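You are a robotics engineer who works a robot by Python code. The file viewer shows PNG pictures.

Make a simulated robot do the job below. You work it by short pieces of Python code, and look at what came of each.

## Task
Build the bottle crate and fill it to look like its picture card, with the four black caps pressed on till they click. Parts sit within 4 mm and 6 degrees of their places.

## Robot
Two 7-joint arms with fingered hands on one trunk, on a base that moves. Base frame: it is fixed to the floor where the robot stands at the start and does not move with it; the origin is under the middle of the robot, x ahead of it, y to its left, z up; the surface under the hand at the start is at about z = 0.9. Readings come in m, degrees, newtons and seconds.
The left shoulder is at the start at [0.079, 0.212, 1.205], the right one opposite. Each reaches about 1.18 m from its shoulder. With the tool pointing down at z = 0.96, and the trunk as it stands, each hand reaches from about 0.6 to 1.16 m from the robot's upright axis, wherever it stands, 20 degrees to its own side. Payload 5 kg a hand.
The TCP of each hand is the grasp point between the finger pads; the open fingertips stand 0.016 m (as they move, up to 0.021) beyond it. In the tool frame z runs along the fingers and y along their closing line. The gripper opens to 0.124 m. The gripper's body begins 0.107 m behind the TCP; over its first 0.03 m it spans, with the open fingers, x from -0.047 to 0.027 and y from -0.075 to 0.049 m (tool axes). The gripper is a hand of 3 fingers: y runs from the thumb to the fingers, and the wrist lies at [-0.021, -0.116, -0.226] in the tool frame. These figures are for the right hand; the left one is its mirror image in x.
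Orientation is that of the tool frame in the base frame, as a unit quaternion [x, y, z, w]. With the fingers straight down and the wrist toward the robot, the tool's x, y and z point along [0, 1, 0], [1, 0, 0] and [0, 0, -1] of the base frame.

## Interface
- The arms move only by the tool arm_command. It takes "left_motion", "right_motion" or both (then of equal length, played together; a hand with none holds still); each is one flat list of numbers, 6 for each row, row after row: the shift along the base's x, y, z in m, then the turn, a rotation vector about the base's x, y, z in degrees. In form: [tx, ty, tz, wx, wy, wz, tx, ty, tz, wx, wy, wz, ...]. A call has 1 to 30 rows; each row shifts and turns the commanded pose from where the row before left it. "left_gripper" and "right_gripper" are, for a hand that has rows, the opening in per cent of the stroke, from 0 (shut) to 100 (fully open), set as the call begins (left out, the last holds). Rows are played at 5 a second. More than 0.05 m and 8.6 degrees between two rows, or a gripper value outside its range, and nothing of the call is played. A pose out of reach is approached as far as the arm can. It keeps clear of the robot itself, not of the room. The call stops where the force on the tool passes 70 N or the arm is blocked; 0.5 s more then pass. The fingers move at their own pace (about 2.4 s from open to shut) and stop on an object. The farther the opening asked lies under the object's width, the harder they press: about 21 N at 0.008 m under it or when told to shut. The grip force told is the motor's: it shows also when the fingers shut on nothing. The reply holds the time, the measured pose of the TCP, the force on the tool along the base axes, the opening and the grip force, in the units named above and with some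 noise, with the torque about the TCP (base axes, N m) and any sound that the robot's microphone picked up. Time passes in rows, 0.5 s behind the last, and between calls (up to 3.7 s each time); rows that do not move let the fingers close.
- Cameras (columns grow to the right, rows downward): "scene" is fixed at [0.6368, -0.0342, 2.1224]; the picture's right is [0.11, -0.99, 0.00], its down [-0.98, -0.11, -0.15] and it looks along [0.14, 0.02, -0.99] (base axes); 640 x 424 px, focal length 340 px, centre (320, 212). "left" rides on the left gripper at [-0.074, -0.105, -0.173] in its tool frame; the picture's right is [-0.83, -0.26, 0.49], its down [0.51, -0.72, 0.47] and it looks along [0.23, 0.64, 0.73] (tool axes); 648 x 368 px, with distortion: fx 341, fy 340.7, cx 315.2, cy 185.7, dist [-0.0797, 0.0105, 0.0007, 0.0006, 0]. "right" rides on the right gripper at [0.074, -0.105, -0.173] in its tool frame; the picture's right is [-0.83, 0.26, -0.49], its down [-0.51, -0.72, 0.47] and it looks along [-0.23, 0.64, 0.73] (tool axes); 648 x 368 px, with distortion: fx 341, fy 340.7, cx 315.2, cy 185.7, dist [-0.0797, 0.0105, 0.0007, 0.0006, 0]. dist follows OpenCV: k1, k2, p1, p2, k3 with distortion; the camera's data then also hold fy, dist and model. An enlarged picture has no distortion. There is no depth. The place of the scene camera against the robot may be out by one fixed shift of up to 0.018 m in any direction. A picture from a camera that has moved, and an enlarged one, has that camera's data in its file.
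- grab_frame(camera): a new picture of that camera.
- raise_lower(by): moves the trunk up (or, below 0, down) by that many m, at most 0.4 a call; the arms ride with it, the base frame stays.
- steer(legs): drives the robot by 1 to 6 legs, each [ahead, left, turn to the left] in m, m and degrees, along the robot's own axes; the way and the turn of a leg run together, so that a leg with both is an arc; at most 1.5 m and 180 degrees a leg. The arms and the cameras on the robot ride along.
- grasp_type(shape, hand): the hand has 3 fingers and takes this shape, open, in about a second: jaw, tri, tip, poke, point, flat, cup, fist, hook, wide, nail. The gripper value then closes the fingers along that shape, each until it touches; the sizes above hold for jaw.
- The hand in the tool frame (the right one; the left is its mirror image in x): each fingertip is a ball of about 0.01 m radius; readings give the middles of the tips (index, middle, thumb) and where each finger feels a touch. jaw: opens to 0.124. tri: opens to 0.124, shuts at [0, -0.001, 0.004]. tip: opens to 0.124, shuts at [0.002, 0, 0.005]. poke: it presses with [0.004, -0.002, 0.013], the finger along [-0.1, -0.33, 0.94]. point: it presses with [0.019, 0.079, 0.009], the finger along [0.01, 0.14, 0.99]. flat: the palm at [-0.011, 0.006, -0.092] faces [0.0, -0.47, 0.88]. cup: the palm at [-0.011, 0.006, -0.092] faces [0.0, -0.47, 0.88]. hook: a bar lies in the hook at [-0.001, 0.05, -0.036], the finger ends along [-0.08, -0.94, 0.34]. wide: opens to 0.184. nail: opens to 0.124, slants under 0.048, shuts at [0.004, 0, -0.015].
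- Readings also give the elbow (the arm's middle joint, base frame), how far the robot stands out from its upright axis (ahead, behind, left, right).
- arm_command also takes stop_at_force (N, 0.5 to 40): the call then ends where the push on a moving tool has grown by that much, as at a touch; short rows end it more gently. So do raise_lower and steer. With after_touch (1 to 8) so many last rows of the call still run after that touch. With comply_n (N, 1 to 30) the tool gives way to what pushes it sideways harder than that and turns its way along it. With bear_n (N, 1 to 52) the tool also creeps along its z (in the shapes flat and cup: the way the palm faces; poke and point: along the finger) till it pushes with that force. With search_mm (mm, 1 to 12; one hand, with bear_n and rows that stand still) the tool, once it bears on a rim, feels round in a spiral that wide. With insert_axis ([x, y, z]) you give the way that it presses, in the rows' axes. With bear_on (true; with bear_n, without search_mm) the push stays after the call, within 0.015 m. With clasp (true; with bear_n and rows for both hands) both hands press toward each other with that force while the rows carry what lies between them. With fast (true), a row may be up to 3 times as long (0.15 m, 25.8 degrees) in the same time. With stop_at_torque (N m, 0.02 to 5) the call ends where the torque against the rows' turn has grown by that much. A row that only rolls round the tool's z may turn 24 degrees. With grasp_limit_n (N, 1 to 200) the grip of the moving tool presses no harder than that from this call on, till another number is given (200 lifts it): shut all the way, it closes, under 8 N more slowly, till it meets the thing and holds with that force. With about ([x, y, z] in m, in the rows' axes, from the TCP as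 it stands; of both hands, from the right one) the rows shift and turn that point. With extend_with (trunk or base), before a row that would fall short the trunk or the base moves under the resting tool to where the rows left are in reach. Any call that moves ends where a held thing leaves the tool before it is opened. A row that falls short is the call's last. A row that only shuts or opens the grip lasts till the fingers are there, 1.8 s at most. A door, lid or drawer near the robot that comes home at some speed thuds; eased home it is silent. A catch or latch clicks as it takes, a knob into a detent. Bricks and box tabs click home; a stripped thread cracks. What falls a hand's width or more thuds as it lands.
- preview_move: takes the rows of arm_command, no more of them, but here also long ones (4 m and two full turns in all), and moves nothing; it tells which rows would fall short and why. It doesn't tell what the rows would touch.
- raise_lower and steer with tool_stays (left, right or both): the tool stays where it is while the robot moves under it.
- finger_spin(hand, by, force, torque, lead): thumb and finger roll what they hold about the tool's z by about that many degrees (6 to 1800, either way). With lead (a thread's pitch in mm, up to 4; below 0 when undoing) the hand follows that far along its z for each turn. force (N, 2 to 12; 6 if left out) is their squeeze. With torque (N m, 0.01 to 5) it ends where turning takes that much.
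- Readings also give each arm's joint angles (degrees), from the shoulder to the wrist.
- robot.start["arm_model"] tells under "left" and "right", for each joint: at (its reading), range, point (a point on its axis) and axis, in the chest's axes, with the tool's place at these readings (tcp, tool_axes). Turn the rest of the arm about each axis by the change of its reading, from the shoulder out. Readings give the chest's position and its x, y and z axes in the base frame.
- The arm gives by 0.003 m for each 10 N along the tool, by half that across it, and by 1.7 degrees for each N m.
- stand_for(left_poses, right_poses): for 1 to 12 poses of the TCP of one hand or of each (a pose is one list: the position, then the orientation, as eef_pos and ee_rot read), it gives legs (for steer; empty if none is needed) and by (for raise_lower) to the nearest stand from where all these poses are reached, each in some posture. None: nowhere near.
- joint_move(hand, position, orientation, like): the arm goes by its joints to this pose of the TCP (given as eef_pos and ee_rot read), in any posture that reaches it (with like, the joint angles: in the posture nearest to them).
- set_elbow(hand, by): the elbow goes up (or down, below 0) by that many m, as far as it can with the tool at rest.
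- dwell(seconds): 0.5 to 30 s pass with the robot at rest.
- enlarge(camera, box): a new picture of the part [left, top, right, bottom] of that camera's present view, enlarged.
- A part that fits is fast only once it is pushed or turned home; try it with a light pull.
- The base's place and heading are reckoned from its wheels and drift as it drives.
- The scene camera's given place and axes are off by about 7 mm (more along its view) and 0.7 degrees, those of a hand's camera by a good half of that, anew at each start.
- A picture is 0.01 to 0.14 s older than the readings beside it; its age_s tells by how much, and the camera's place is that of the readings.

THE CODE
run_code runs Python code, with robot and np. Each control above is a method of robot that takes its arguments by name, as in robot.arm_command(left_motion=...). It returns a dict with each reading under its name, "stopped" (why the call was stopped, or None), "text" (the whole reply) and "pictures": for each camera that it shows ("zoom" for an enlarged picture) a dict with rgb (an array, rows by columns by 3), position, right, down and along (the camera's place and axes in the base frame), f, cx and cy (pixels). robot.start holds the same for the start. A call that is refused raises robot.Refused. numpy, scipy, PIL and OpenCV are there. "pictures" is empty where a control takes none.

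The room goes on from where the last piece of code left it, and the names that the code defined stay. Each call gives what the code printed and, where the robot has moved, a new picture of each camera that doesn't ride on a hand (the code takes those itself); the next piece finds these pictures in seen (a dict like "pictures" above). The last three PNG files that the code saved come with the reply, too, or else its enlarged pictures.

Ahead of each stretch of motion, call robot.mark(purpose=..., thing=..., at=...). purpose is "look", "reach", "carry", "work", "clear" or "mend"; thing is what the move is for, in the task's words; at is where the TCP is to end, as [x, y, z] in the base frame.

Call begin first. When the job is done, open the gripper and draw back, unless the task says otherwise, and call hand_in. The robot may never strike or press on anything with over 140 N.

Request:
begin()

```text
The code runs in /workdir/runs/start0.
t: 0.0
left_eef_pos: [0.7049, 0.2242, 1.1486]
left_ee_rot: [0.707, 0.707, 0.0, 0.0]
left_force: [-0.4, 0.0, -0.5]
left_torque: [0.0, 0.0, -0.05]
left_width: 0.1238
left_grip_force: 0.2
left_shape: jaw
left_fingertips: [[-0.0089, 0.0719, 0.0046], [0.0162, 0.0702, 0.0052], [0.0, -0.073, 0.0021]]
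left_joint angles: [93.5, 42.6, -32.1, 117.6, 53.6, -111.0, 45.0]
left_elbow: [0.4196, 0.5227, 1.0704]
right_eef_pos: [0.6343, -0.2795, 1.2225]
right_ee_rot: [0.707, 0.707, 0.001, 0.001]
right_force: [-0.5, 0.2, -0.6]
right_torque: [0.01, 0.01, -0.05]
right_width: 0.1235
right_grip_force: 0.1
right_shape: jaw
right_fingertips: [[0.0086, 0.071, 0.0045], [-0.016, 0.0723, 0.0046], [0.0003, -0.0718, 0.0016]]
right_joint angles: [104.4, 55.9, -35.2, 121.9, -109.4, 109.7, -130.9]
right_elbow: [0.3635, -0.5957, 1.1583]
trunk travel left (down, up): [-0.4, 0.163]
robot x, y, heading: [-0.0003, -0.0043, -0.3]
stands out: [0.801, 0.271, 0.617, 0.693]
chest position: [0.0598, 0.0009, 1.2153]
chest axes: [[0.8687, 0.0, -0.4954], [0.0, 1.0, 0.0], [0.4954, 0.0, 0.8687]]
at 0 s; pictures: scene
```

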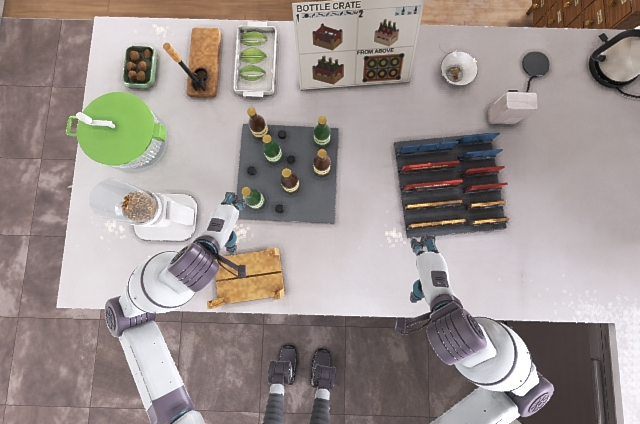

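```python
from PIL import Image
import os
print(os.getcwd())
print(robot.start.keys())
def sv(p,name):
    Image.fromarray(np.asarray(p['rgb']).astype(np.uint8)).save(name)
for nm,box in [('card',[285,0,430,96]),('bott',[215,95,365,235]),('rack',[380,120,530,250])]:
    r=robot.enlarge(camera='scene',box=box)
    p=r['pictures']['zoom']; print({k:v for k,v in p.items() if k!='rgb'},p['rgb'].shape)
    sv(p,nm+'.png')
```

```text
/workdir/runs/start0
dict_keys(['stopped', 'text', 't', 'left_eef_pos', 'left_ee_rot', 'left_force', 'left_torque', 'left_width', 'left_grip_force', 'left_shape', 'left_fingertips', 'left_joint angles', 'left_elbow', 'right_eef_pos', 'right_ee_rot', 'right_force', 'right_torque', 'right_width', 'right_grip_force', 'right_shape', 'right_fingertips', 'right_joint angles', 'right_elbow', 'trunk travel left (down, up)', 'robot x, y, heading', 'stands out', 'chest position', 'chest axes', 'pictures', 'arm_model'])
{'position': array([ 0.6368, -0.0342,  2.1224]), 'right': array([ 0.1116, -0.9938,  0.    ]), 'down': array([-0.9832, -0.1104, -0.1453]), 'along': array([ 0.1444,  0.0162, -0.9894]), 'f': 1500.3, 'cx': 154.5, 'cy': 935.7, 'age_s': 0.029} (424, 640, 3)
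{'position': array([ 0.6368, -0.0342,  2.1224]), 'right': array([ 0.1116, -0.9938,  0.    ]), 'down': array([-0.9832, -0.1104, -0.1453]), 'along': array([ 0.1444,  0.0162, -0.9894]), 'f': 1029.4, 'cx': 410.9, 'cy': 354.3, 'age_s': 0.029} (424, 640, 3)
{'position': array([ 0.6368, -0.0342,  2.1224]), 'right': array([ 0.1116, -0.9938,  0.    ]), 'down': array([-0.9832, -0.1104, -0.1453]), 'along': array([ 0.1444,  0.0162, -0.9894]), 'f': 1108.6, 'cx': -120.3, 'cy': 300.1, 'age_s': 0.029} (424, 640, 3)
at 0 s; pictures: card.png, bott.png, rack.png
```

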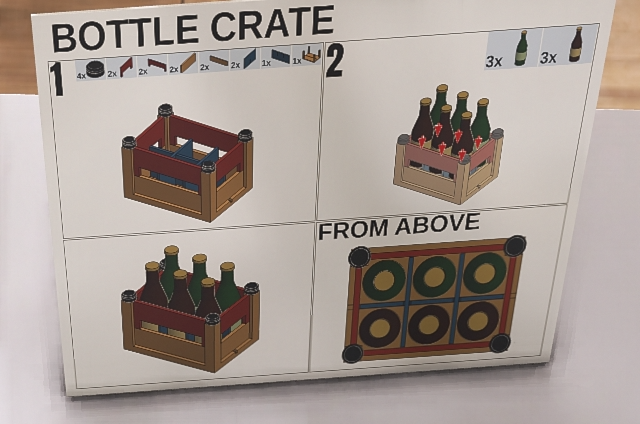

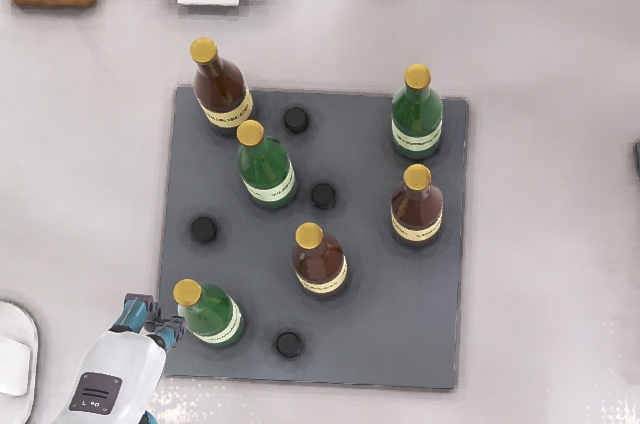

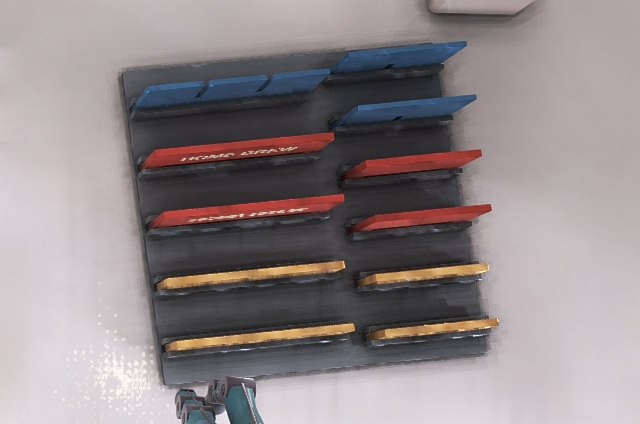

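```python
for nm,box in [('c1',[296,8,362,52]),('c2',[296,48,362,92]),('c3',[352,44,418,88])]:
    r=robot.enlarge(camera='scene',box=box)
    p=r['pictures']['zoom']
    Image.fromarray(p['rgb']).resize((1280,848),Image.LANCZOS).save(nm+'.png')
```

```text
at 0 s; pictures: c1.png, c2.png, c3.png
```

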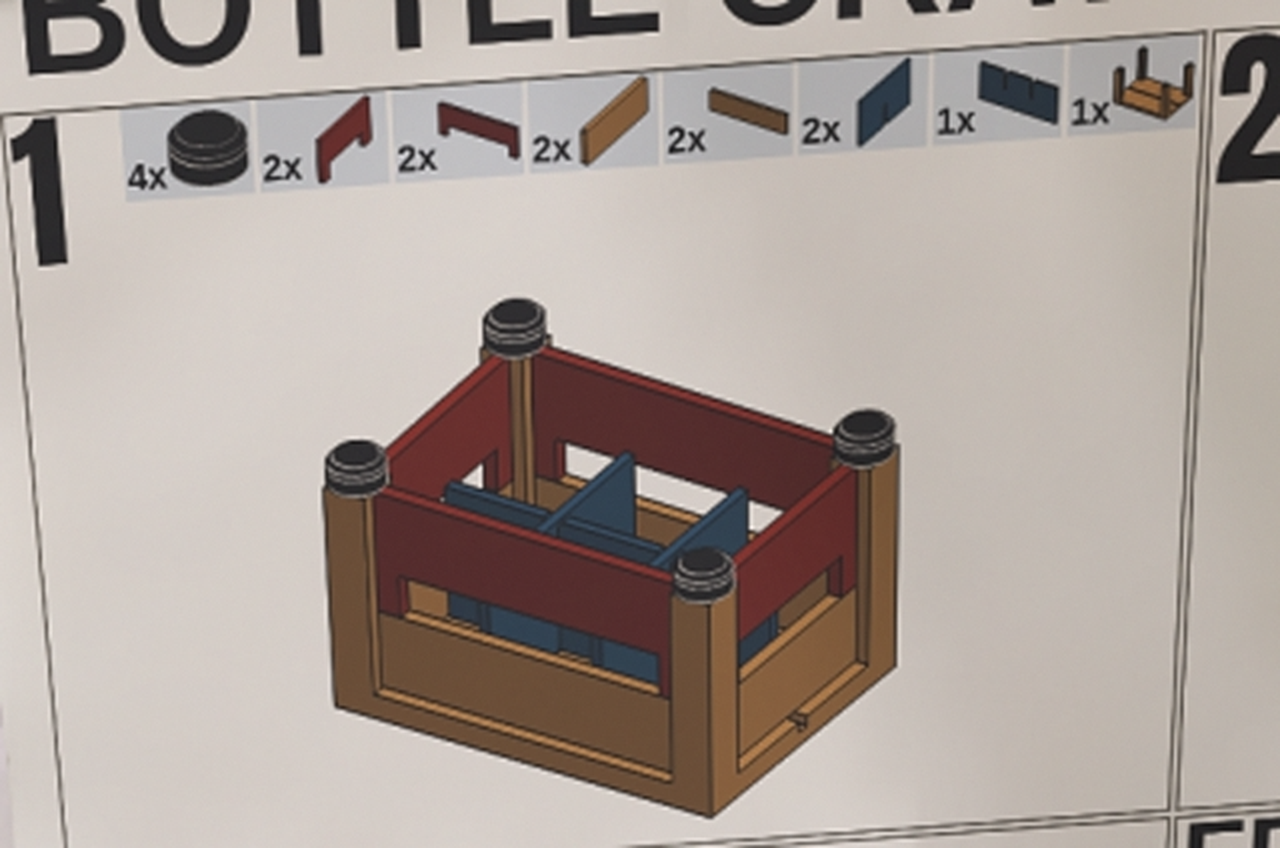

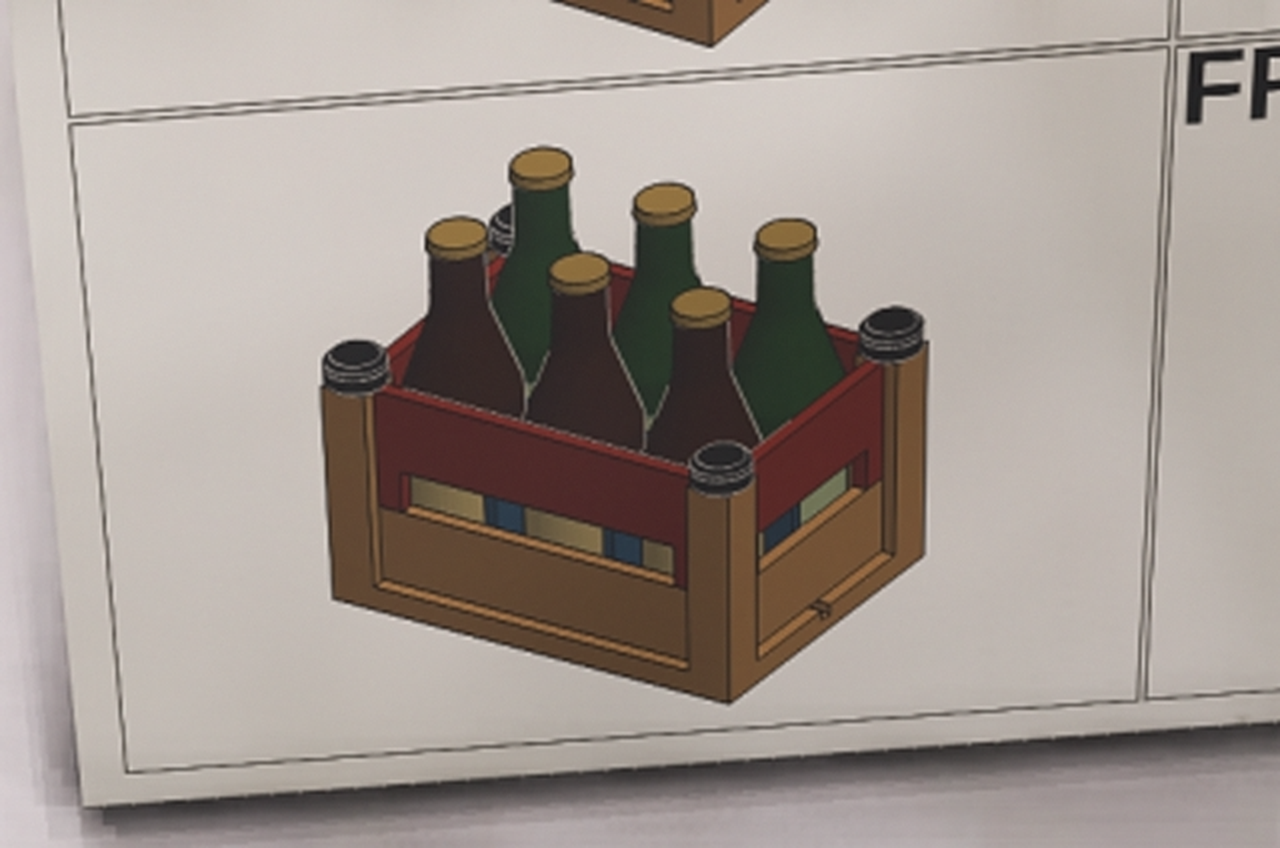

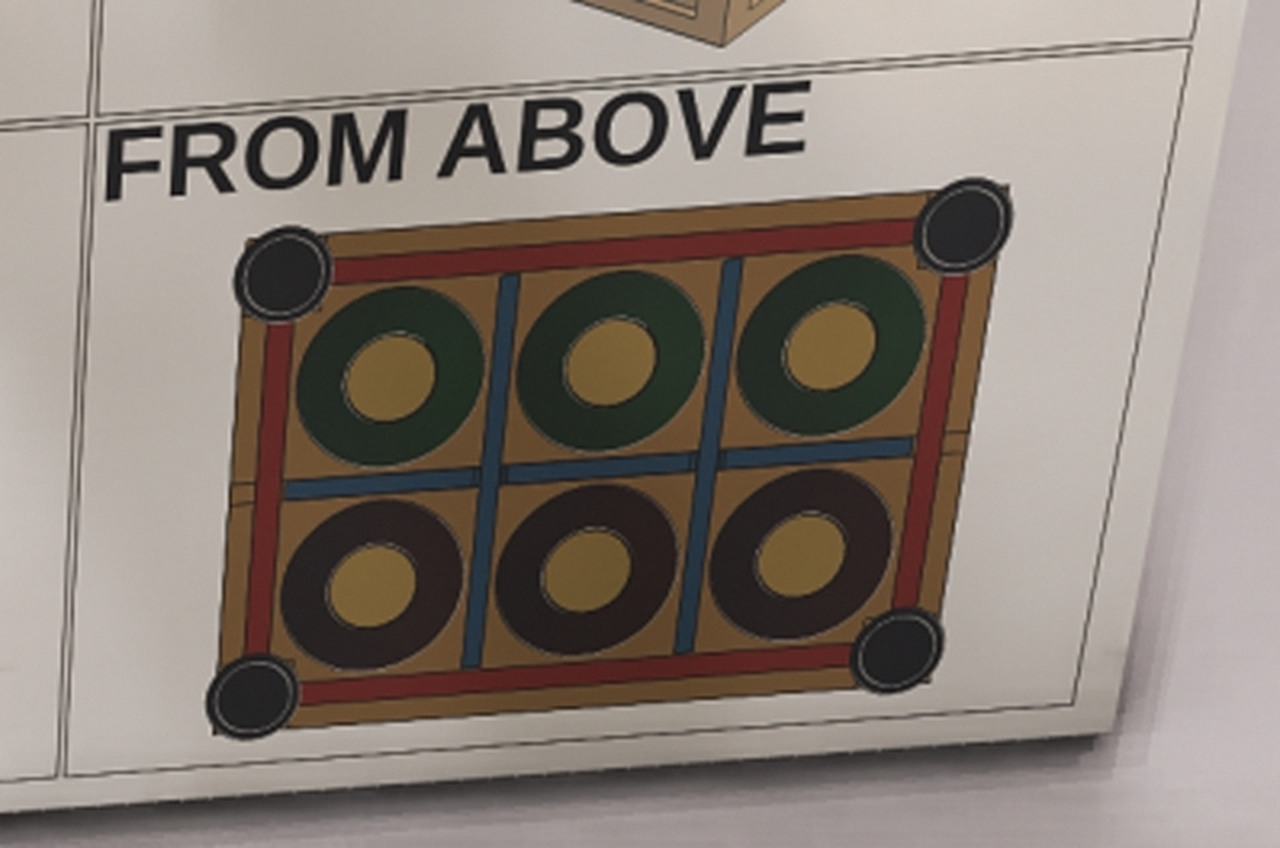

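```python
r=robot.enlarge(camera='scene',box=[195,235,305,315])
p=r['pictures']['zoom']
Image.fromarray(p['rgb']).resize((1280,848),Image.LANCZOS).save('base.png')
for c in ['left','right']:
    r=robot.grab_frame(camera=c)
    p=r['pictures'][c]; print({k:v for k,v in p.items() if k!='rgb'},p['rgb'].shape)
    Image.fromarray(p['rgb']).resize((1296,736),Image.LANCZOS).save(c+'.png')
print(robot.start['arm_model'])
```

```text
{'position': array([0.6006, 0.1507, 1.3203]), 'right': array([-0.261 , -0.8301, -0.4927]), 'down': array([-0.7219,  0.5068, -0.4713]), 'along': array([ 0.641 ,  0.2327, -0.7316]), 'f': 341.0, 'cx': 315.2, 'cy': 185.7, 'fy': 340.7, 'dist': array([-0.0797,  0.0105,  0.0007,  0.0006,  0.    ]), 'model': 'radial', 'age_s': 0.028} (368, 648, 3)
{'position': array([ 0.5295, -0.2058,  1.3964]), 'right': array([ 0.2612, -0.831 ,  0.491 ]), 'down': array([-0.722 , -0.5059, -0.4722]), 'along': array([ 0.6407, -0.2311, -0.7321]), 'f': 341.0, 'cx': 315.2, 'cy': 185.7, 'fy': 340.7, 'dist': array([-0.0797,  0.0105,  0.0007,  0.0006,  0.    ]), 'model': 'radial', 'age_s': 0.031} (368, 648, 3)
{'left': {'at': [93.47, 42.61, -32.06, 117.62, 53.6, -111.01, 44.99], 'range': [[-66.0, 170.0], [-23.0, 147.0], [-147.0, 147.0], [2.0, 144.0], [-164.0, 164.0], [-115.0, 115.0], [-172.0, 172.0]], 'point': [[0.02, 0.1279, 0.0], [0.02, 0.2117, 0.0], [0.1254, 0.3089, 0.0064], [0.3825, 0.5216, 0.0524], [0.4013, 0.4434, 0.174], [0.3809, 0.2452, 0.3987], [0.4314, 0.2452, 0.377]], 'axis': [[0.0, -1.0, 0.0], [-0.0605, 0.0, 0.9982], [-0.7346, -0.677, -0.0445], [0.6048, -0.6237, -0.4951], [0.0681, 0.66, -0.7482], [-0.2797, -0.7072, -0.6493], [-0.9184, 0.0001, 0.3956]], 'slides': [False, False, False, False, False, False, False], 'tcp': [0.5932, 0.2238, 0.2602], 'tool_axes': [[0.0001,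 1.0, 0.0], [0.8687, 0.0, 0.4954], [0.4954, -0.0001, -0.8687]]}, 'right': {'at': [104.4, 55.92, -35.24, 121.87, -109.44, 109.66, -130.9], 'range': [[-66.0, 170.0], [-23.0, 147.0], [-147.0, 147.0], [2.0, 144.0], [-164.0, 164.0], [-115.0, 115.0], [-172.0, 172.0]], 'point': [[0.02, -0.128, 0.0], [0.02, -0.2117, 0.0], [0.0979, -0.3306, 0.02], [0.289, -0.5964, 0.0993], [0.3011, -0.5149, 0.2197], [0.2813, -0.3011, 0.4296], [0.3319, -0.3011, 0.4079]], 'axis': [[0.0, -1.0, 0.0], [0.2487, 0.0, -0.9686], [0.5427, -0.8283, 0.1394], [-0.7987, -0.4576, 0.3906], [-0.0659, 0.7119, 0.6992], [-0.2982, 0.6547, -0.6946], [0.9189, -0.0001, -0.3945]], 'slides': [False, False, False, False, False, False, False], 'tcp': [0.4938, -0.2798, 0.2913], 'tool_axes': [[0.0, 1.0, -0.0002], [0.8681, 0.0, 0.4964], [0.4964, -0.0002, -0.8681]]}}
at 0 s; pictures: base.png, left.png, right.png
```

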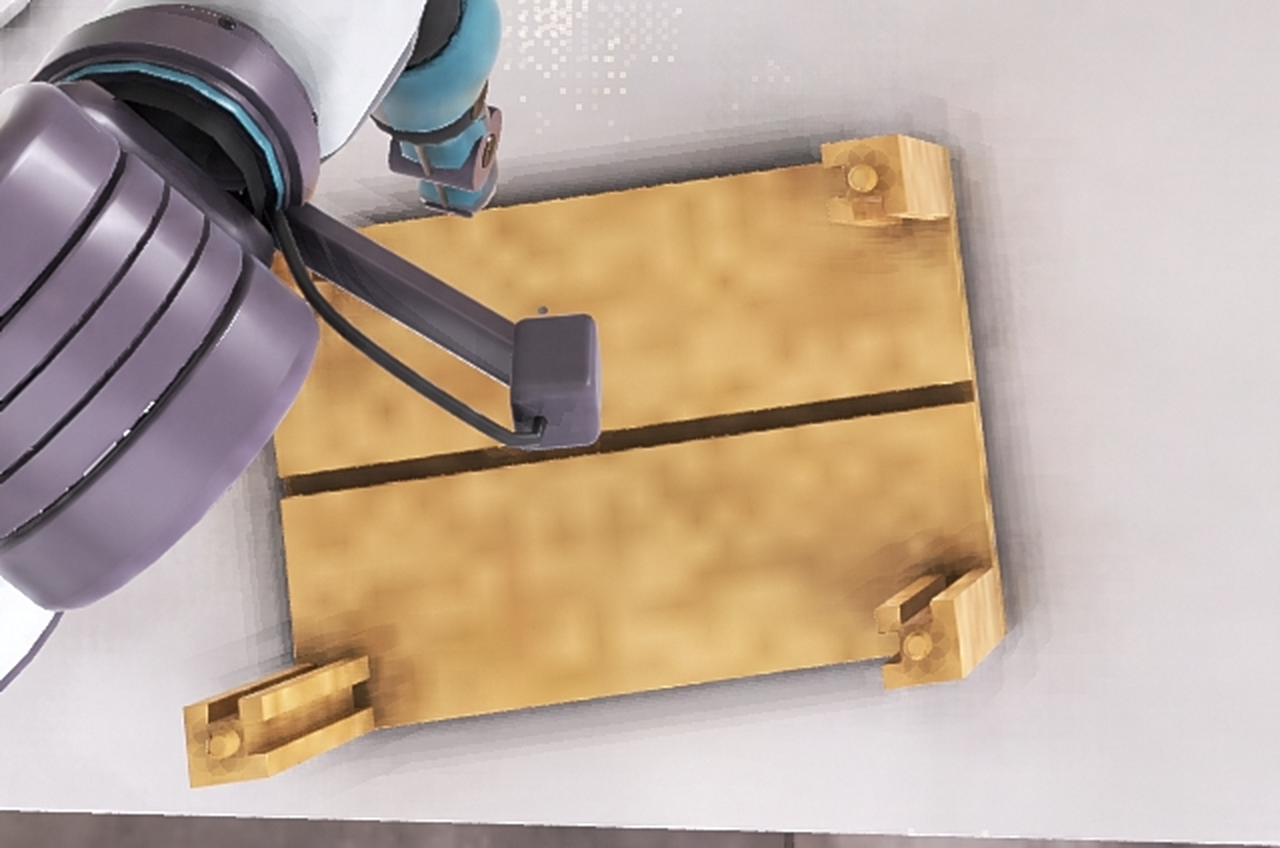

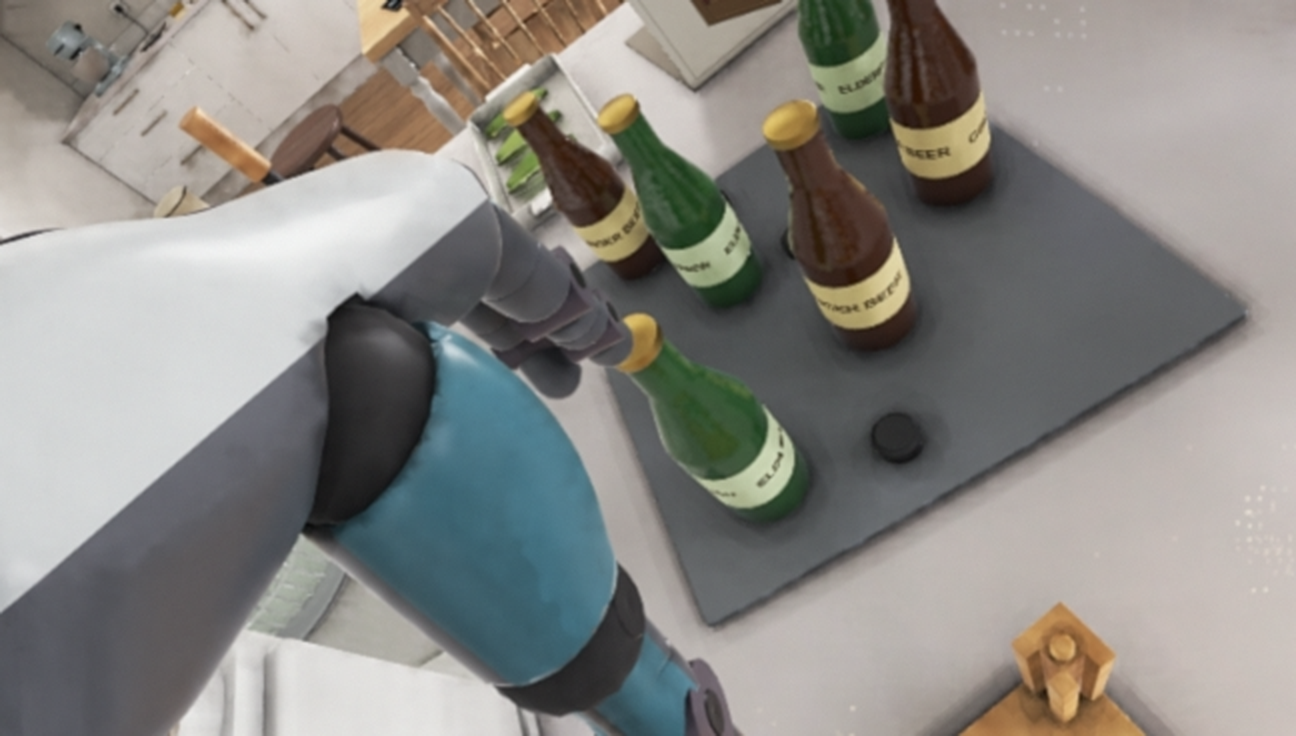

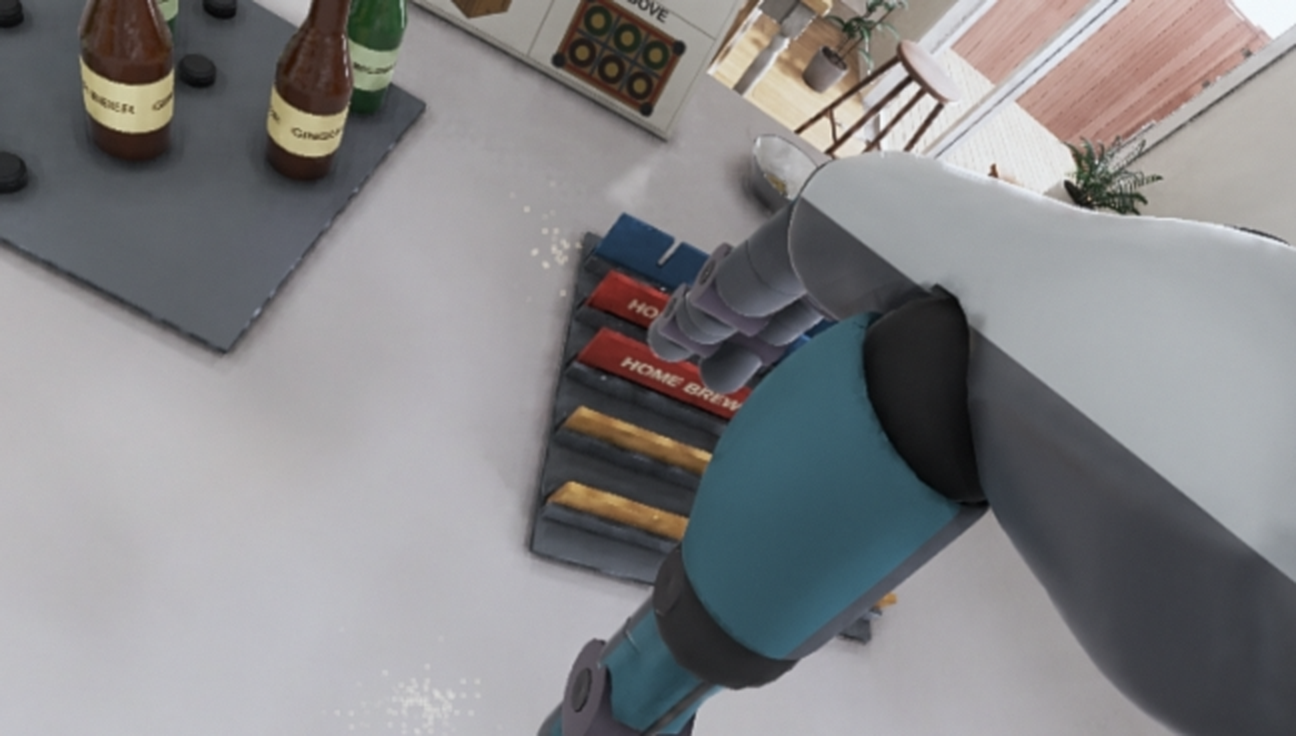

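```python
import cv2, pickle
from scipy.spatial.transform import Rotation as Rot
PICS={}
def zoom(cam,box,name,scale=2,save=True):
    r=robot.enlarge(camera=cam,box=box)
    p=r['pictures']['zoom']; PICS[name]=p
    im=Image.fromarray(p['rgb'])
    if save: im.resize((im.width*scale,im.height*scale),Image.LANCZOS).save(name+'.png')
    return p
zoom('scene',[392,125,512,195],'r1')
zoom('scene',[396,175,516,245],'r2')
zoom('scene',[355,2,425,48],'c4')
```

```text
at 0 s; pictures: r1.png, r2.png, c4.png
```

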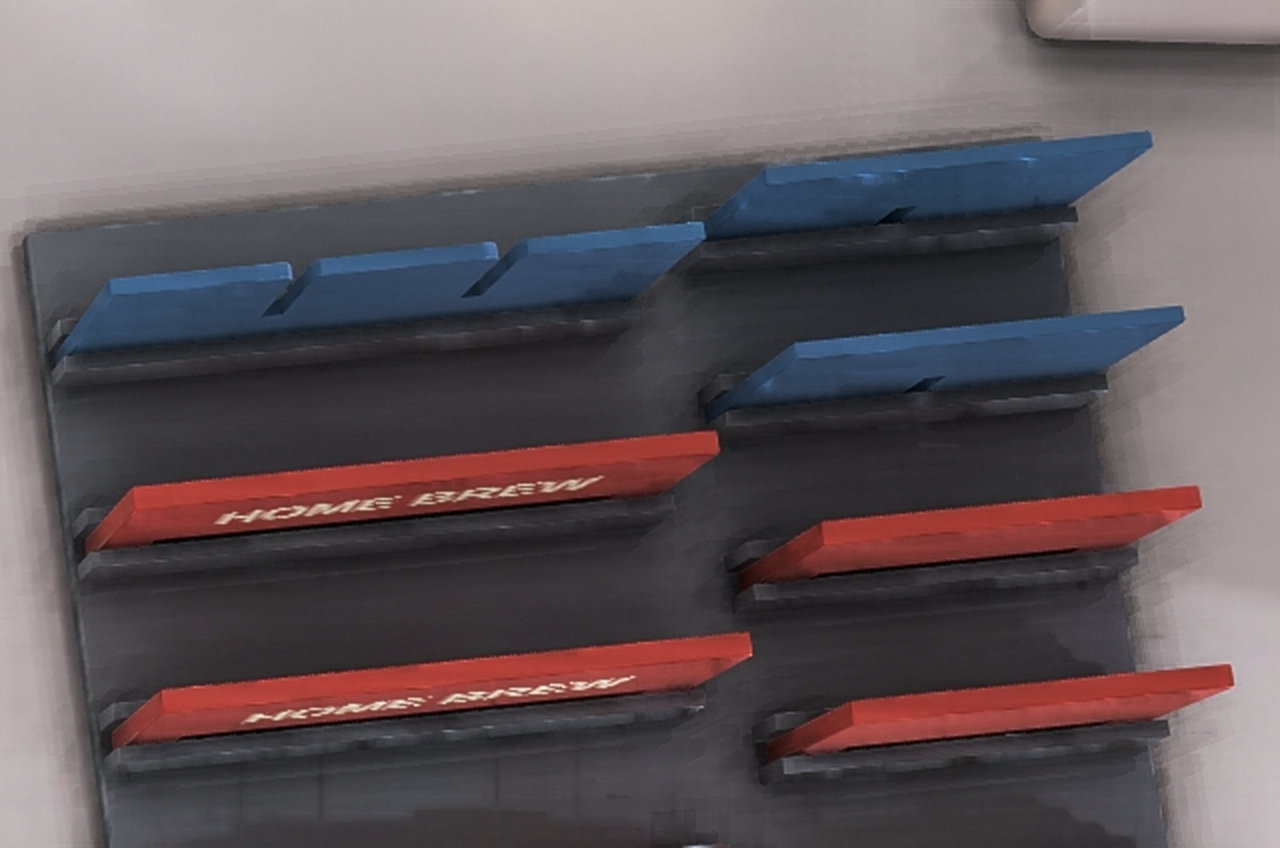

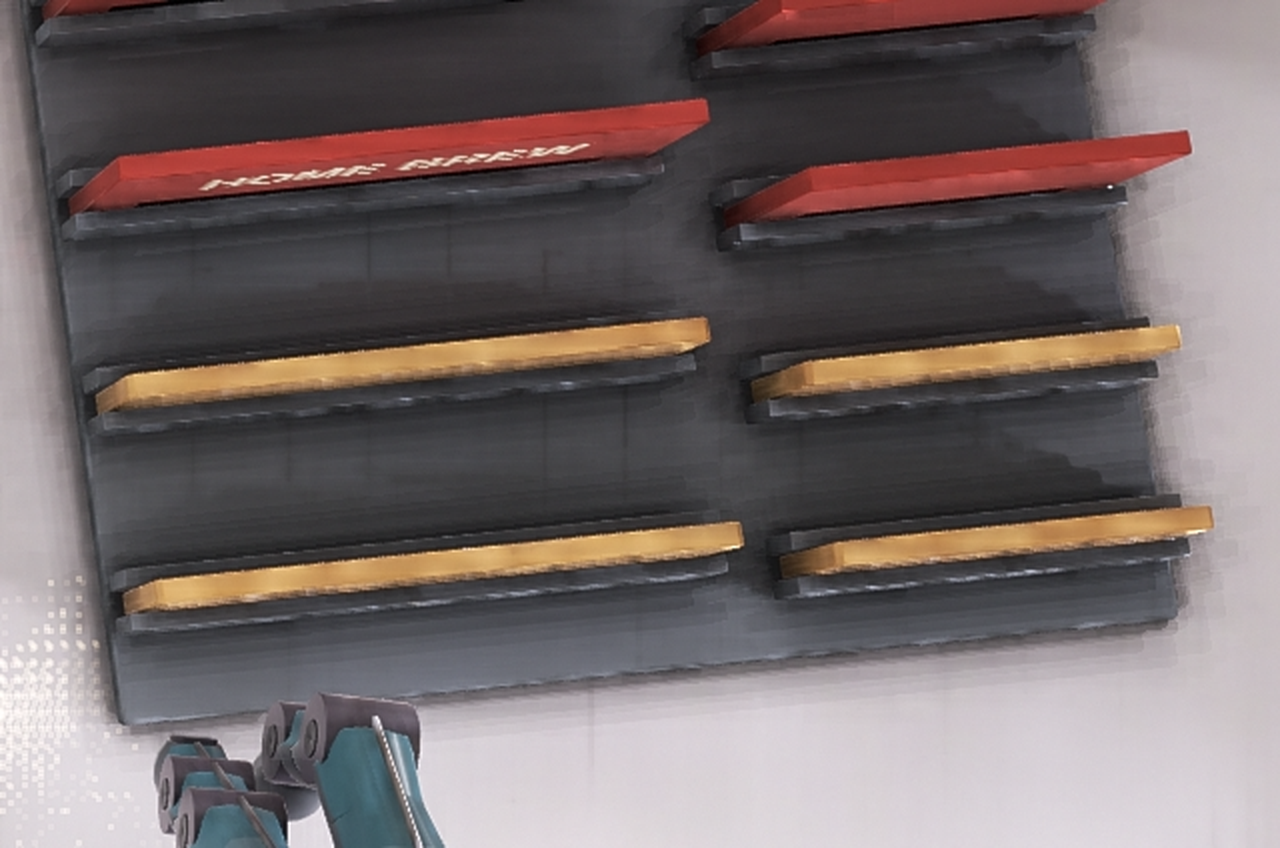

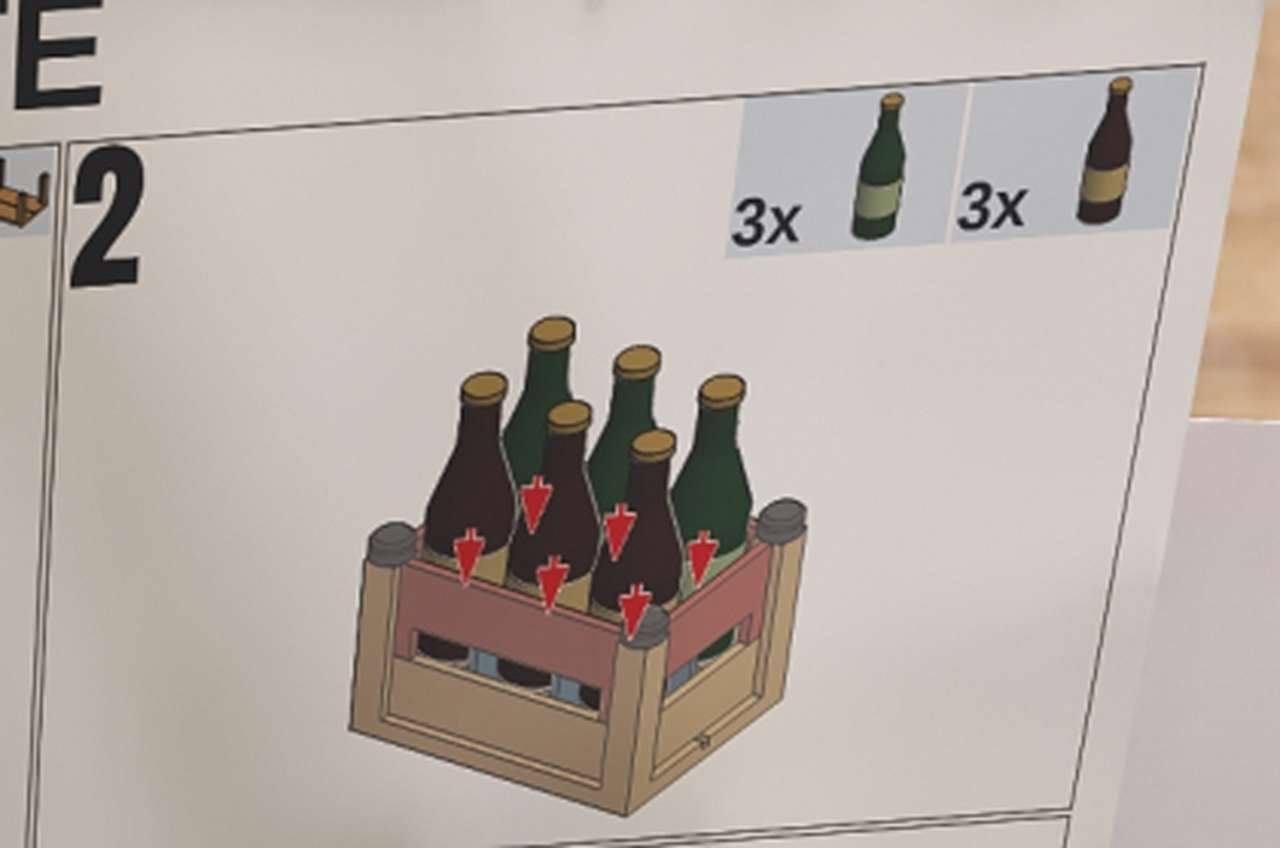

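```python
np.set_printoptions(precision=4,suppress=True,linewidth=160)
def ray(p,u,v):
    if p.get('dist') is not None and np.any(p['dist']):
        K=np.array([[p['f'],0,p['cx']],[0,p.get('fy',p['f']),p['cy']],[0,0,1]])
        x,y=cv2.undistortPoints(np.array([[[u,v]]],float),K,np.array(p['dist']))[0,0]
    else:
        x=(u-p['cx'])/p['f']; y=(v-p['cy'])/p.get('fy',p['f'])
    d=x*np.array(p['right'])+y*np.array(p['down'])+np.array(p['along'])
    return np.array(p['position']),d/np.linalg.norm(d)
def onz(p,u,v,z):
    o,d=ray(p,u,v); return o+d*(z-o[2])/d[2]
def proj(p,X):
    X=np.atleast_2d(X)-np.array(p['position'])
    c=np.stack([X@p['right'],X@p['down'],X@p['along']],1)
    x=c[:,0]/c[:,2]; y=c[:,1]/c[:,2]
    if p.get('dist') is not None and np.any(p['dist']):
        k1,k2,p1,p2,k3=p['dist']; r2=x*x+y*y; s=1+k1*r2+k2*r2**2+k3*r2**3
        x,y=x*s+2*p1*x*y+p2*(r2+2*x*x), y*s+p1*(r2+2*y*y)+2*p2*x*y
    return np.stack([x*p['f']+p['cx'],y*p.get('fy',p['f'])+p['cy']],1)
def tri(rays):
    A=np.zeros((3,3));b=np.zeros(3)
    for o,d in rays:
        M=np.eye(3)-np.outer(d,d);A+=M;b+=M@o
    X=np.linalg.solve(A,b)
    return X,[float(np.linalg.norm(np.cross(X-o,d))) for o,d in rays]
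pb=zoom('scene',[195,235,305,315],'base',save=False)
for nm,(u,v) in dict(NRfloor=(1003,630),FRfloor=(948,150),grR=(972,392),grL=(283,487)).items():
    print(nm,onz(pb,u/2,v/2,0.912))
for nm,(u,v) in dict(FRpeg=(862,177),NRpeg=(916,646),NLpeg=(222,742)).items():
    print(nm,onz(pb,u/2,v/2,1.02))
p=PICS['r2']
for nm,(u,v) in dict(a=(158,596),b=(741,534),c=(839,556),d=(1212,518),e=(133,387),f=(708,330)).items():
    print(nm,onz(p,u/2,v/2,0.95))
PICS['L0']=robot.grab_frame(camera='left')['pictures']['left']
PICS['R0']=robot.grab_frame(camera='right')['pictures']['right']
PICS['S0']=robot.grab_frame(camera='scene')['pictures']['scene']
print(tri([ray(pb,862/2,177/2),ray(PICS['L0'],1062/2,647/2)]))
pbo=zoom('scene',[215,95,365,235],'bott',save=False)
print('mat corner NR',tri([ray(pbo,453,389),ray(PICS['L0'],1247/2,314/2),ray(PICS['R0'],226/2,352/2)]))
print('mat corner NR LR',tri([ray(PICS['L0'],1247/2,314/2),ray(PICS['R0'],226/2,352/2)]))
print('cap',tri([ray(pbo,288.5,344),ray(PICS['L0'],897/2,434/2)]))
print('bottle',tri([ray(pbo,309,236),ray(PICS['L0'],790/2,121/2)]))
print('bottle',tri([ray(pbo,250,133),ray(PICS['L0'],618/2,111/2)]))
```

```text
NRfloor [0.5118 0.0768 0.912 ]
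FRfloor [0.6651 0.1149 0.912 ]
grR [0.587  0.0967 0.912 ]
grL [0.531  0.3186 0.912 ]
FRpeg [0.6515 0.1265 1.02  ]
NRpeg [0.5155 0.0921 1.02  ]
NLpeg [0.4648 0.2935 1.02  ]
a [ 0.7939 -0.3332  0.95  ]
b [ 0.8353 -0.5204  0.95  ]
c [ 0.8317 -0.5525  0.95  ]
d [ 0.8577 -0.6727  0.95  ]
e [ 0.8616 -0.3201  0.95  ]
f [ 0.9016 -0.5063  0.95  ]
(array([0.6471, 0.127 , 0.9996]), [0.005338826978754226, 0.005338826978754109])
mat corner NR (array([ 0.7714, -0.068 ,  0.9043]), [0.007314652202434351, 0.008227665297615013, 0.003038825441627223])
mat corner NR LR (array([ 0.7646, -0.0668,  0.911 ]), [0.004046168209354868, 0.0040461682093548244])
cap (array([0.811 , 0.1319, 0.8903]), [0.0032292489016941634, 0.003229248901694182])
bottle (array([0.8985, 0.0991, 1.0853]), [0.00247019128908897, 0.002470191289088991])
bottle (array([1.0024, 0.1751, 1.0863]), [0.0018708588799357636, 0.0018708588799357347])
at 0 s; pictures: 014_zoom.png, 018_zoom.png
```

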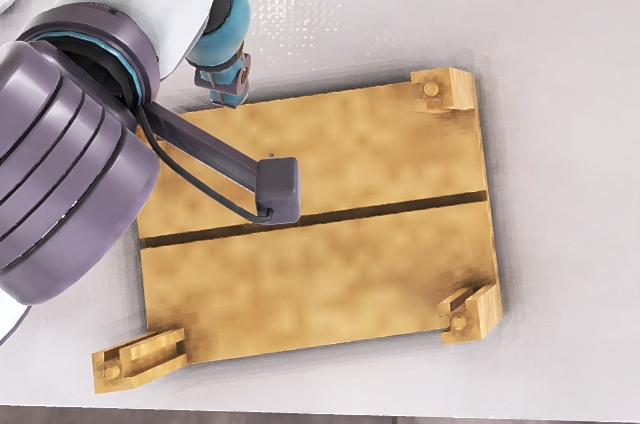

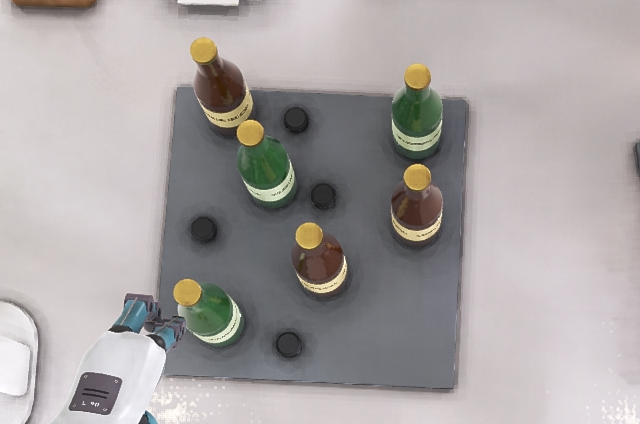

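```python
from scipy.optimize import least_squares
AM=robot.start['arm_model']
def fk(side,q,full=False):
    m=AM[side]; R=np.eye(3); t=np.zeros(3); pts=[]
    for i in range(7):
        a=np.array(m['axis'][i]); a=a/np.linalg.norm(a); p=np.array(m['point'][i])
        Ri=Rot.from_rotvec(a*np.radians(q[i]-m['at'][i])).as_matrix()
        pts.append(R@p+t)
        t=t+R@(p-Ri@p); R=R@Ri
    P=R@np.array(m['tcp'])+t; Rt=R@np.array(m['tool_axes']).T
    return (P,Rt,np.array(pts)) if full else (P,Rt)
def Rdown(yaw):
    c,s=np.cos(np.radians(yaw)),np.sin(np.radians(yaw))
    return np.array([[-s,c,0],[c,s,0],[0,0,-1.]]).T
def quat(R): return list(Rot.from_matrix(R).as_quat())
CH0=np.array(robot.start['chest position']); CA0=np.array(robot.start['chest axes']).T
def chest(stand,dz=0):
    Rz=Rot.from_euler('z',stand[2],degrees=True).as_matrix()
    return Rz@(CH0+[0,0,dz])+[stand[0],stand[1],0],Rz@CA0
def ik(side,P,R,ch,q0=None):
    c,A=ch; Pc=A.T@(P-c); Rc=A.T@R
    rg=np.array(AM[side]['range']); mid=rg.mean(1); hw=(rg[:,1]-rg[:,0])/2
    q0=np.array(AM[side]['at'] if q0 is None else q0)
    def f(q):
        p,r=fk(side,q)
        return np.r_[(p-Pc)*1000,Rot.from_matrix(r@Rc.T).as_rotvec()*200,((q-mid)/hw)**4*0.3]
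    s=least_squares(f,np.clip(q0,rg[:,0]+.1,rg[:,1]-.1),bounds=(rg[:,0],rg[:,1]),max_nfev=60)
    return s.x,np.linalg.norm(s.fun[:6]),np.min(np.minimum(s.x-rg[:,0],rg[:,1]-s.x))
p1,p2=PICS['r1'],PICS['r2']
rack={}
for nm,p,a,b,z in [('wl1',p2,(158,596),(741,534),.95),('wl2',p2,(133,387),(708,330),.95),('ws1',p2,(839,556),(1212,518),.95),('ws2',p2,(808,376),(1180,336),.95),
  ('rl1',p1,(162,701),(751,644),.97),('rl2',p1,(134,499),(718,442),.97),('rs1',p1,(854,713),(1233,676),.97),('rs2',p1,(823,533),(1199,496),.97),
  ('bl',p1,(109,288),(704,230),.98),('bs1',p1,(797,351),(1184,314),.98),('bs2',p1,(765,176),(1151,139),.98)]:
    A=onz(p,a[0]/2,a[1]/2,z);B=onz(p,b[0]/2,b[1]/2,z); rack[nm]=(A+B)/2
    print(nm,rack[nm],round(np.linalg.norm(A-B),4),round(np.degrees(np.arctan2(*(A-B)[[1,0]]))-90,2))
bott={nm:onz(pbo,u,v,1.085) for nm,(u,v) in dict(b1=(204,50),g1=(250,133),g2=(417,77),b2=(417,177),b3=(309,236),g3=(187,292)).items()}
caps={nm:onz(pbo,u,v,.92) for nm,(u,v) in dict(c1=(296,119),c2=(323,195),c3=(203,229),c4=(288.5,344)).items()}
print(bott);print(caps)
S=PICS['S0']
print('edge',onz(S,60,307,.9),onz(S,610,323,.9))
```

```text
wl1 [ 0.8146 -0.4268  0.95  ] 0.1917 12.48
wl2 [ 0.8816 -0.4132  0.95  ] 0.1905 12.12
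ws1 [ 0.8447 -0.6126  0.95  ] 0.123 12.22
ws2 [ 0.9034 -0.6     0.95  ] 0.1237 12.58
rl1 [ 0.9495 -0.4001  0.97  ] 0.1935 12.04
rl2 [ 1.0161 -0.3859  0.97  ] 0.1935 12.13
rs1 [ 0.9634 -0.59    0.97  ] 0.1247 12.07
rs2 [ 1.0226 -0.5771  0.97  ] 0.1246 12.15
bl [ 1.0836 -0.3719  0.98  ] 0.1971 12.17
bs1 [ 1.0799 -0.5632  0.98  ] 0.1281 12.03
bs2 [ 1.1387 -0.5501  0.98  ] 0.1287 12.09
{'b1': array([1.0891, 0.2383, 1.085 ]), 'g1': array([1.0031, 0.1772, 1.085 ]), 'g2': array([1.0843, 0.0095, 1.085 ]), 'b2': array([ 0.975 , -0.0027,  1.085 ]), 'b3': array([0.8995, 0.1015, 1.085 ]), 'g3': array([0.8268, 0.2187, 1.085 ])}
{'c1': array([1.0853, 0.1574, 0.92  ]), 'c2': array([0.9937, 0.1127, 0.92  ]), 'c3': array([0.9357, 0.2508, 0.92  ]), 'c4': array([0.8084, 0.1307, 0.92  ])}
edge [0.3807 0.8506 0.9   ] [ 0.5408 -1.0572  0.9   ]
at 0 s; pictures: none, as the robot has not moved
```

```python
CC=np.array([0.559,0.208,0.0]); cyaw=14.2
ex=np.array([np.cos(np.radians(cyaw)),np.sin(np.radians(cyaw)),0]); ey=np.array([-ex[1],ex[0],0]); ez=np.array([0,0,1.])
RP=[('wl1',rack['wl1']*[1,1,0]+ez*.94,12),('ws1',rack['ws1']*[1,1,0]+ez*.94,12),('bs2',rack['bs2']*[1,1,0]+ez*.965,12),('bs2up',rack['bs2']*[1,1,0]+ez*1.08,12),('bl',rack['bl']*[1,1,0]+ez*.965,12),
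 ('near',CC-ex*.068+ez*.95,14),('nearup',CC-ex*.068+ez*1.11,14),('far',CC+ex*.068+ez*.95,14),('R',CC-ey*.1+ez*.95,104),('Rup',CC-ey*.1+ez*1.11,104),('L',CC+ey*.1+ez*.95,104),('Lup',CC+ey*.1+ez*1.11,104)]
for st in [(0.05,-0.3,0),(0.1,-0.35,0),(0.1,-0.35,15),(0.1,-0.35,25),(0.1,-0.45,15),(0.1,-0.45,30),(0.05,-0.35,20)]:
    print(st)
    out=[]
    for nm,P,yw in RP:
        q,e,mg=ik('right',P,Rdown(yw),chest(st))
        out.append(f"{nm}:{e:.0f}/{mg:.0f}")
    print('  ',' '.join(out))
```

```text
(0.05, -0.3, 0)
   wl1:0/33 ws1:0/19 bs2:13/0 bs2up:16/0 bl:0/10 near:13/0 nearup:7/0 far:16/0 R:43/0 Rup:52/0 L:52/0 Lup:57/0
(0.1, -0.35, 0)
   wl1:0/26 ws1:0/30 bs2:0/3 bs2up:0/3 bl:0/20 near:53/0 nearup:46/0 far:51/0 R:32/0 Rup:39/0 L:70/0 Lup:71/0
(0.1, -0.35, 15)
   wl1:0/18 ws1:0/24 bs2:0/9 bs2up:0/8 bl:0/29 near:0/4 nearup:0/5 far:0/6 R:15/0 Rup:21/0 L:26/0 Lup:32/0
(0.1, -0.35, 25)
   wl1:0/13 ws1:0/21 bs2:0/12 bs2up:0/9 bl:0/29 near:0/14 nearup:0/15 far:0/18 R:5/0 Rup:10/0 L:13/0 Lup:19/0
(0.1, -0.45, 15)
   wl1:0/21 ws1:0/22 bs2:0/19 bs2up:0/16 bl:0/30 near:32/0 nearup:30/0 far:30/0 R:24/0 Rup:31/0 L:54/0 Lup:58/0
(0.1, -0.45, 30)
   wl1:0/14 ws1:0/16 bs2:0/22 bs2up:0/16 bl:0/31 near:0/10 nearup:0/10 far:0/12 R:8/0 Rup:13/0 L:28/0 Lup:33/0
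(0.05, -0.35, 20)
   wl1:0/23 ws1:0/30 bs2:0/4 bs2up:0/3 bl:0/26 near:0/12 nearup:0/13 far:0/14 R:24/0 Rup:31/0 L:33/0 Lup:39/0
at 0 s; pictures: none, as the robot has not moved
```

```python
def pose(P,yw): return list(map(float,P))+[float(x) for x in quat(Rdown(yw))]
for y2 in (104,-76):
    rp=[pose(P,yw if yw<50 else y2) for nm,P,yw in RP]
    try:
        r=robot.stand_for(right_poses=rp); print(y2,{k:v for k,v in r.items() if k not in('pictures',)})
    except Exception as e: print(e)
for dz in (0,0.15):
  for st in [(0.1,-0.35,25),(0.05,-0.3,25),(0.1,-0.3,35)]:
    print(st,dz)
    for nm,P in [('R',CC-ey*.1+ez*1.1),('L',CC+ey*.1+ez*1.1),('ws1',rack['ws1']+ez*.1)]:
        out=[];q=None
        for yw in range(15,136,15):
            q,e,mg=ik('right',P,Rdown(yw),chest(st,dz),q); out.append(f"{yw}:{e:.0f}/{mg:.0f}")
        q=None;o2=[]
        for yw in range(0,-91,-15):
            q,e,mg=ik('right',P,Rdown(yw),chest(st,dz),q); o2.append(f"{yw}:{e:.0f}/{mg:.0f}")
        print('  ',nm,' '.join(o2[::-1]+out))
```

```text
104 {'stopped': None, 'text': 'legs: [[0.225, -0.15, 0.0], [0.0, 0.0, 30.0]]\nby: 0.0', 'legs': [[0.225, -0.15, 0.0], [0.0, 0.0, 30.0]], 'by': 0.0}
-76 {'stopped': None, 'text': 'legs: [[0.225, -0.075, 0.0], [0.0, 0.0, 30.0]]\nby: 0.1', 'legs': [[0.225, -0.075, 0.0], [0.0, 0.0, 30.0]], 'by': 0.1}
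(0.1, -0.35, 25) 0
   R -90:0/3 -75:0/5 -60:0/7 -45:0/10 -30:0/14 -15:0/17 0:0/21 15:0/25 30:0/30 45:0/35 60:0/35 75:0/36 90:0/16 105:13/0 120:60/0 135:105/0
   L -90:73/0 -75:68/0 -60:59/0 -45:47/0 -30:31/0 -15:14/0 0:0/1 15:0/5 30:0/9 45:0/13 60:0/16 75:0/17 90:0/12 105:21/0 120:67/0 135:110/0
   ws1 -90:0/19 -75:0/21 -60:0/23 -45:0/20 -30:0/18 -15:0/18 0:0/19 15:0/22 30:0/7 45:31/0 60:75/0 75:0/3 90:0/3 105:0/0 120:4/0 135:26/0
(0.05, -0.3, 25) 0
   R -90:0/5 -75:0/7 -60:0/9 -45:0/12 -30:0/15 -15:0/18 0:0/21 15:0/25 30:0/31 45:0/32 60:0/33 75:0/30 90:0/9 105:27/0 120:74/0 135:0/0
   L -90:43/0 -75:37/0 -60:26/0 -45:12/0 -30:0/0 -15:0/5 0:0/9 15:0/13 30:0/17 45:0/21 60:0/23 75:0/25 90:0/9 105:27/0 120:73/0 135:116/0
   ws1 -90:0/20 -75:0/23 -60:0/26 -45:0/28 -30:0/27 -15:0/27 0:0/29 15:0/21 30:6/0 45:52/0 60:0/4 75:0/5 90:0/5 105:0/2 120:0/0 135:12/0
(0.1, -0.3, 35) 0
   R -90:0/7 -75:0/8 -60:0/9 -45:0/11 -30:0/13 -15:0/15 0:0/17 15:0/21 30:0/24 45:0/23 60:0/23 75:0/24 90:0/20 105:1/0 120:49/0 135:96/0
   L -90:7/0 -75:0/0 -60:0/1 -45:0/6 -30:0/10 -15:0/14 0:0/18 15:0/22 30:0/26 45:0/30 60:0/33 75:0/35 90:0/21 105:1/0 120:48/0 135:93/0
   ws1 -90:0/21 -75:0/22 -60:0/20 -45:0/18 -30:0/17 -15:0/18 0:0/20 15:0/19 30:9/0 45:55/0 60:0/3 75:0/4 90:0/4 105:0/4 120:0/0 135:2/0
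(0.1, -0.35, 25) 0.15
   R -90:0/9 -75:0/10 -60:0/11 -45:0/13 -30:0/15 -15:0/18 0:0/19 15:0/27 30:0/31 45:0/33 60:0/33 75:0/35 90:0/24 105:8/0 120:48/0 135:0/1
   L -90:69/0 -75:65/0 -60:57/0 -45:45/0 -30:30/0 -15:13/0 0:0/1 15:0/5 30:0/9 45:0/12 60:0/15 75:0/16 90:0/17 105:16/0 120:58/0 135:95/0
   ws1 -90:0/23 -75:0/25 -60:0/23 -45:0/20 -30:0/18 -15:0/18 0:0/19 15:0/22 30:0/24 45:0/14 60:0/12 75:0/10 90:0/9 105:0/6 120:0/0 135:1/0
(0.05, -0.3, 25) 0.15
   R -90:0/11 -75:0/13 -60:0/15 -45:0/17 -30:0/19 -15:0/22 0:0/18 15:0/29 30:0/31 45:0/30 60:0/31 75:0/33 90:0/16 105:20/0 120:59/0 135:0/0
   L -90:37/0 -75:31/0 -60:22/0 -45:8/0 -30:0/0 -15:0/4 0:0/9 15:0/13 30:0/16 45:0/20 60:0/23 75:0/24 90:0/14 105:22/0 120:63/0 135:98/0
   ws1 -90:0/25 -75:0/27 -60:0/30 -45:0/28 -30:0/27 -15:0/27 0:0/29 15:0/32 30:0/0 45:37/0 60:0/12 75:0/11 90:0/10 105:0/8 120:0/2 135:0/0
(0.1, -0.3, 35) 0.15
   R -90:0/14 -75:0/15 -60:0/16 -45:0/17 -30:0/19 -15:0/21 0:0/16 15:0/16 30:0/22 45:0/21 60:0/21 75:0/22 90:0/25 105:0/2 120:37/0 135:19/0
   L -90:0/1 -75:0/3 -60:0/4 -45:0/6 -30:0/9 -15:0/13 0:0/13 15:0/21 30:0/25 45:0/29 60:0/32 75:0/34 90:0/29 105:0/2 120:40/0 135:78/0
   ws1 -90:0/27 -75:0/24 -60:0/20 -45:0/18 -30:0/17 -15:0/18 0:0/20 15:0/23 30:0/18 45:0/15 60:0/14 75:0/13 90:0/13 105:0/12 120:0/5 135:0/0
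at 0 s; pictures: scene
```

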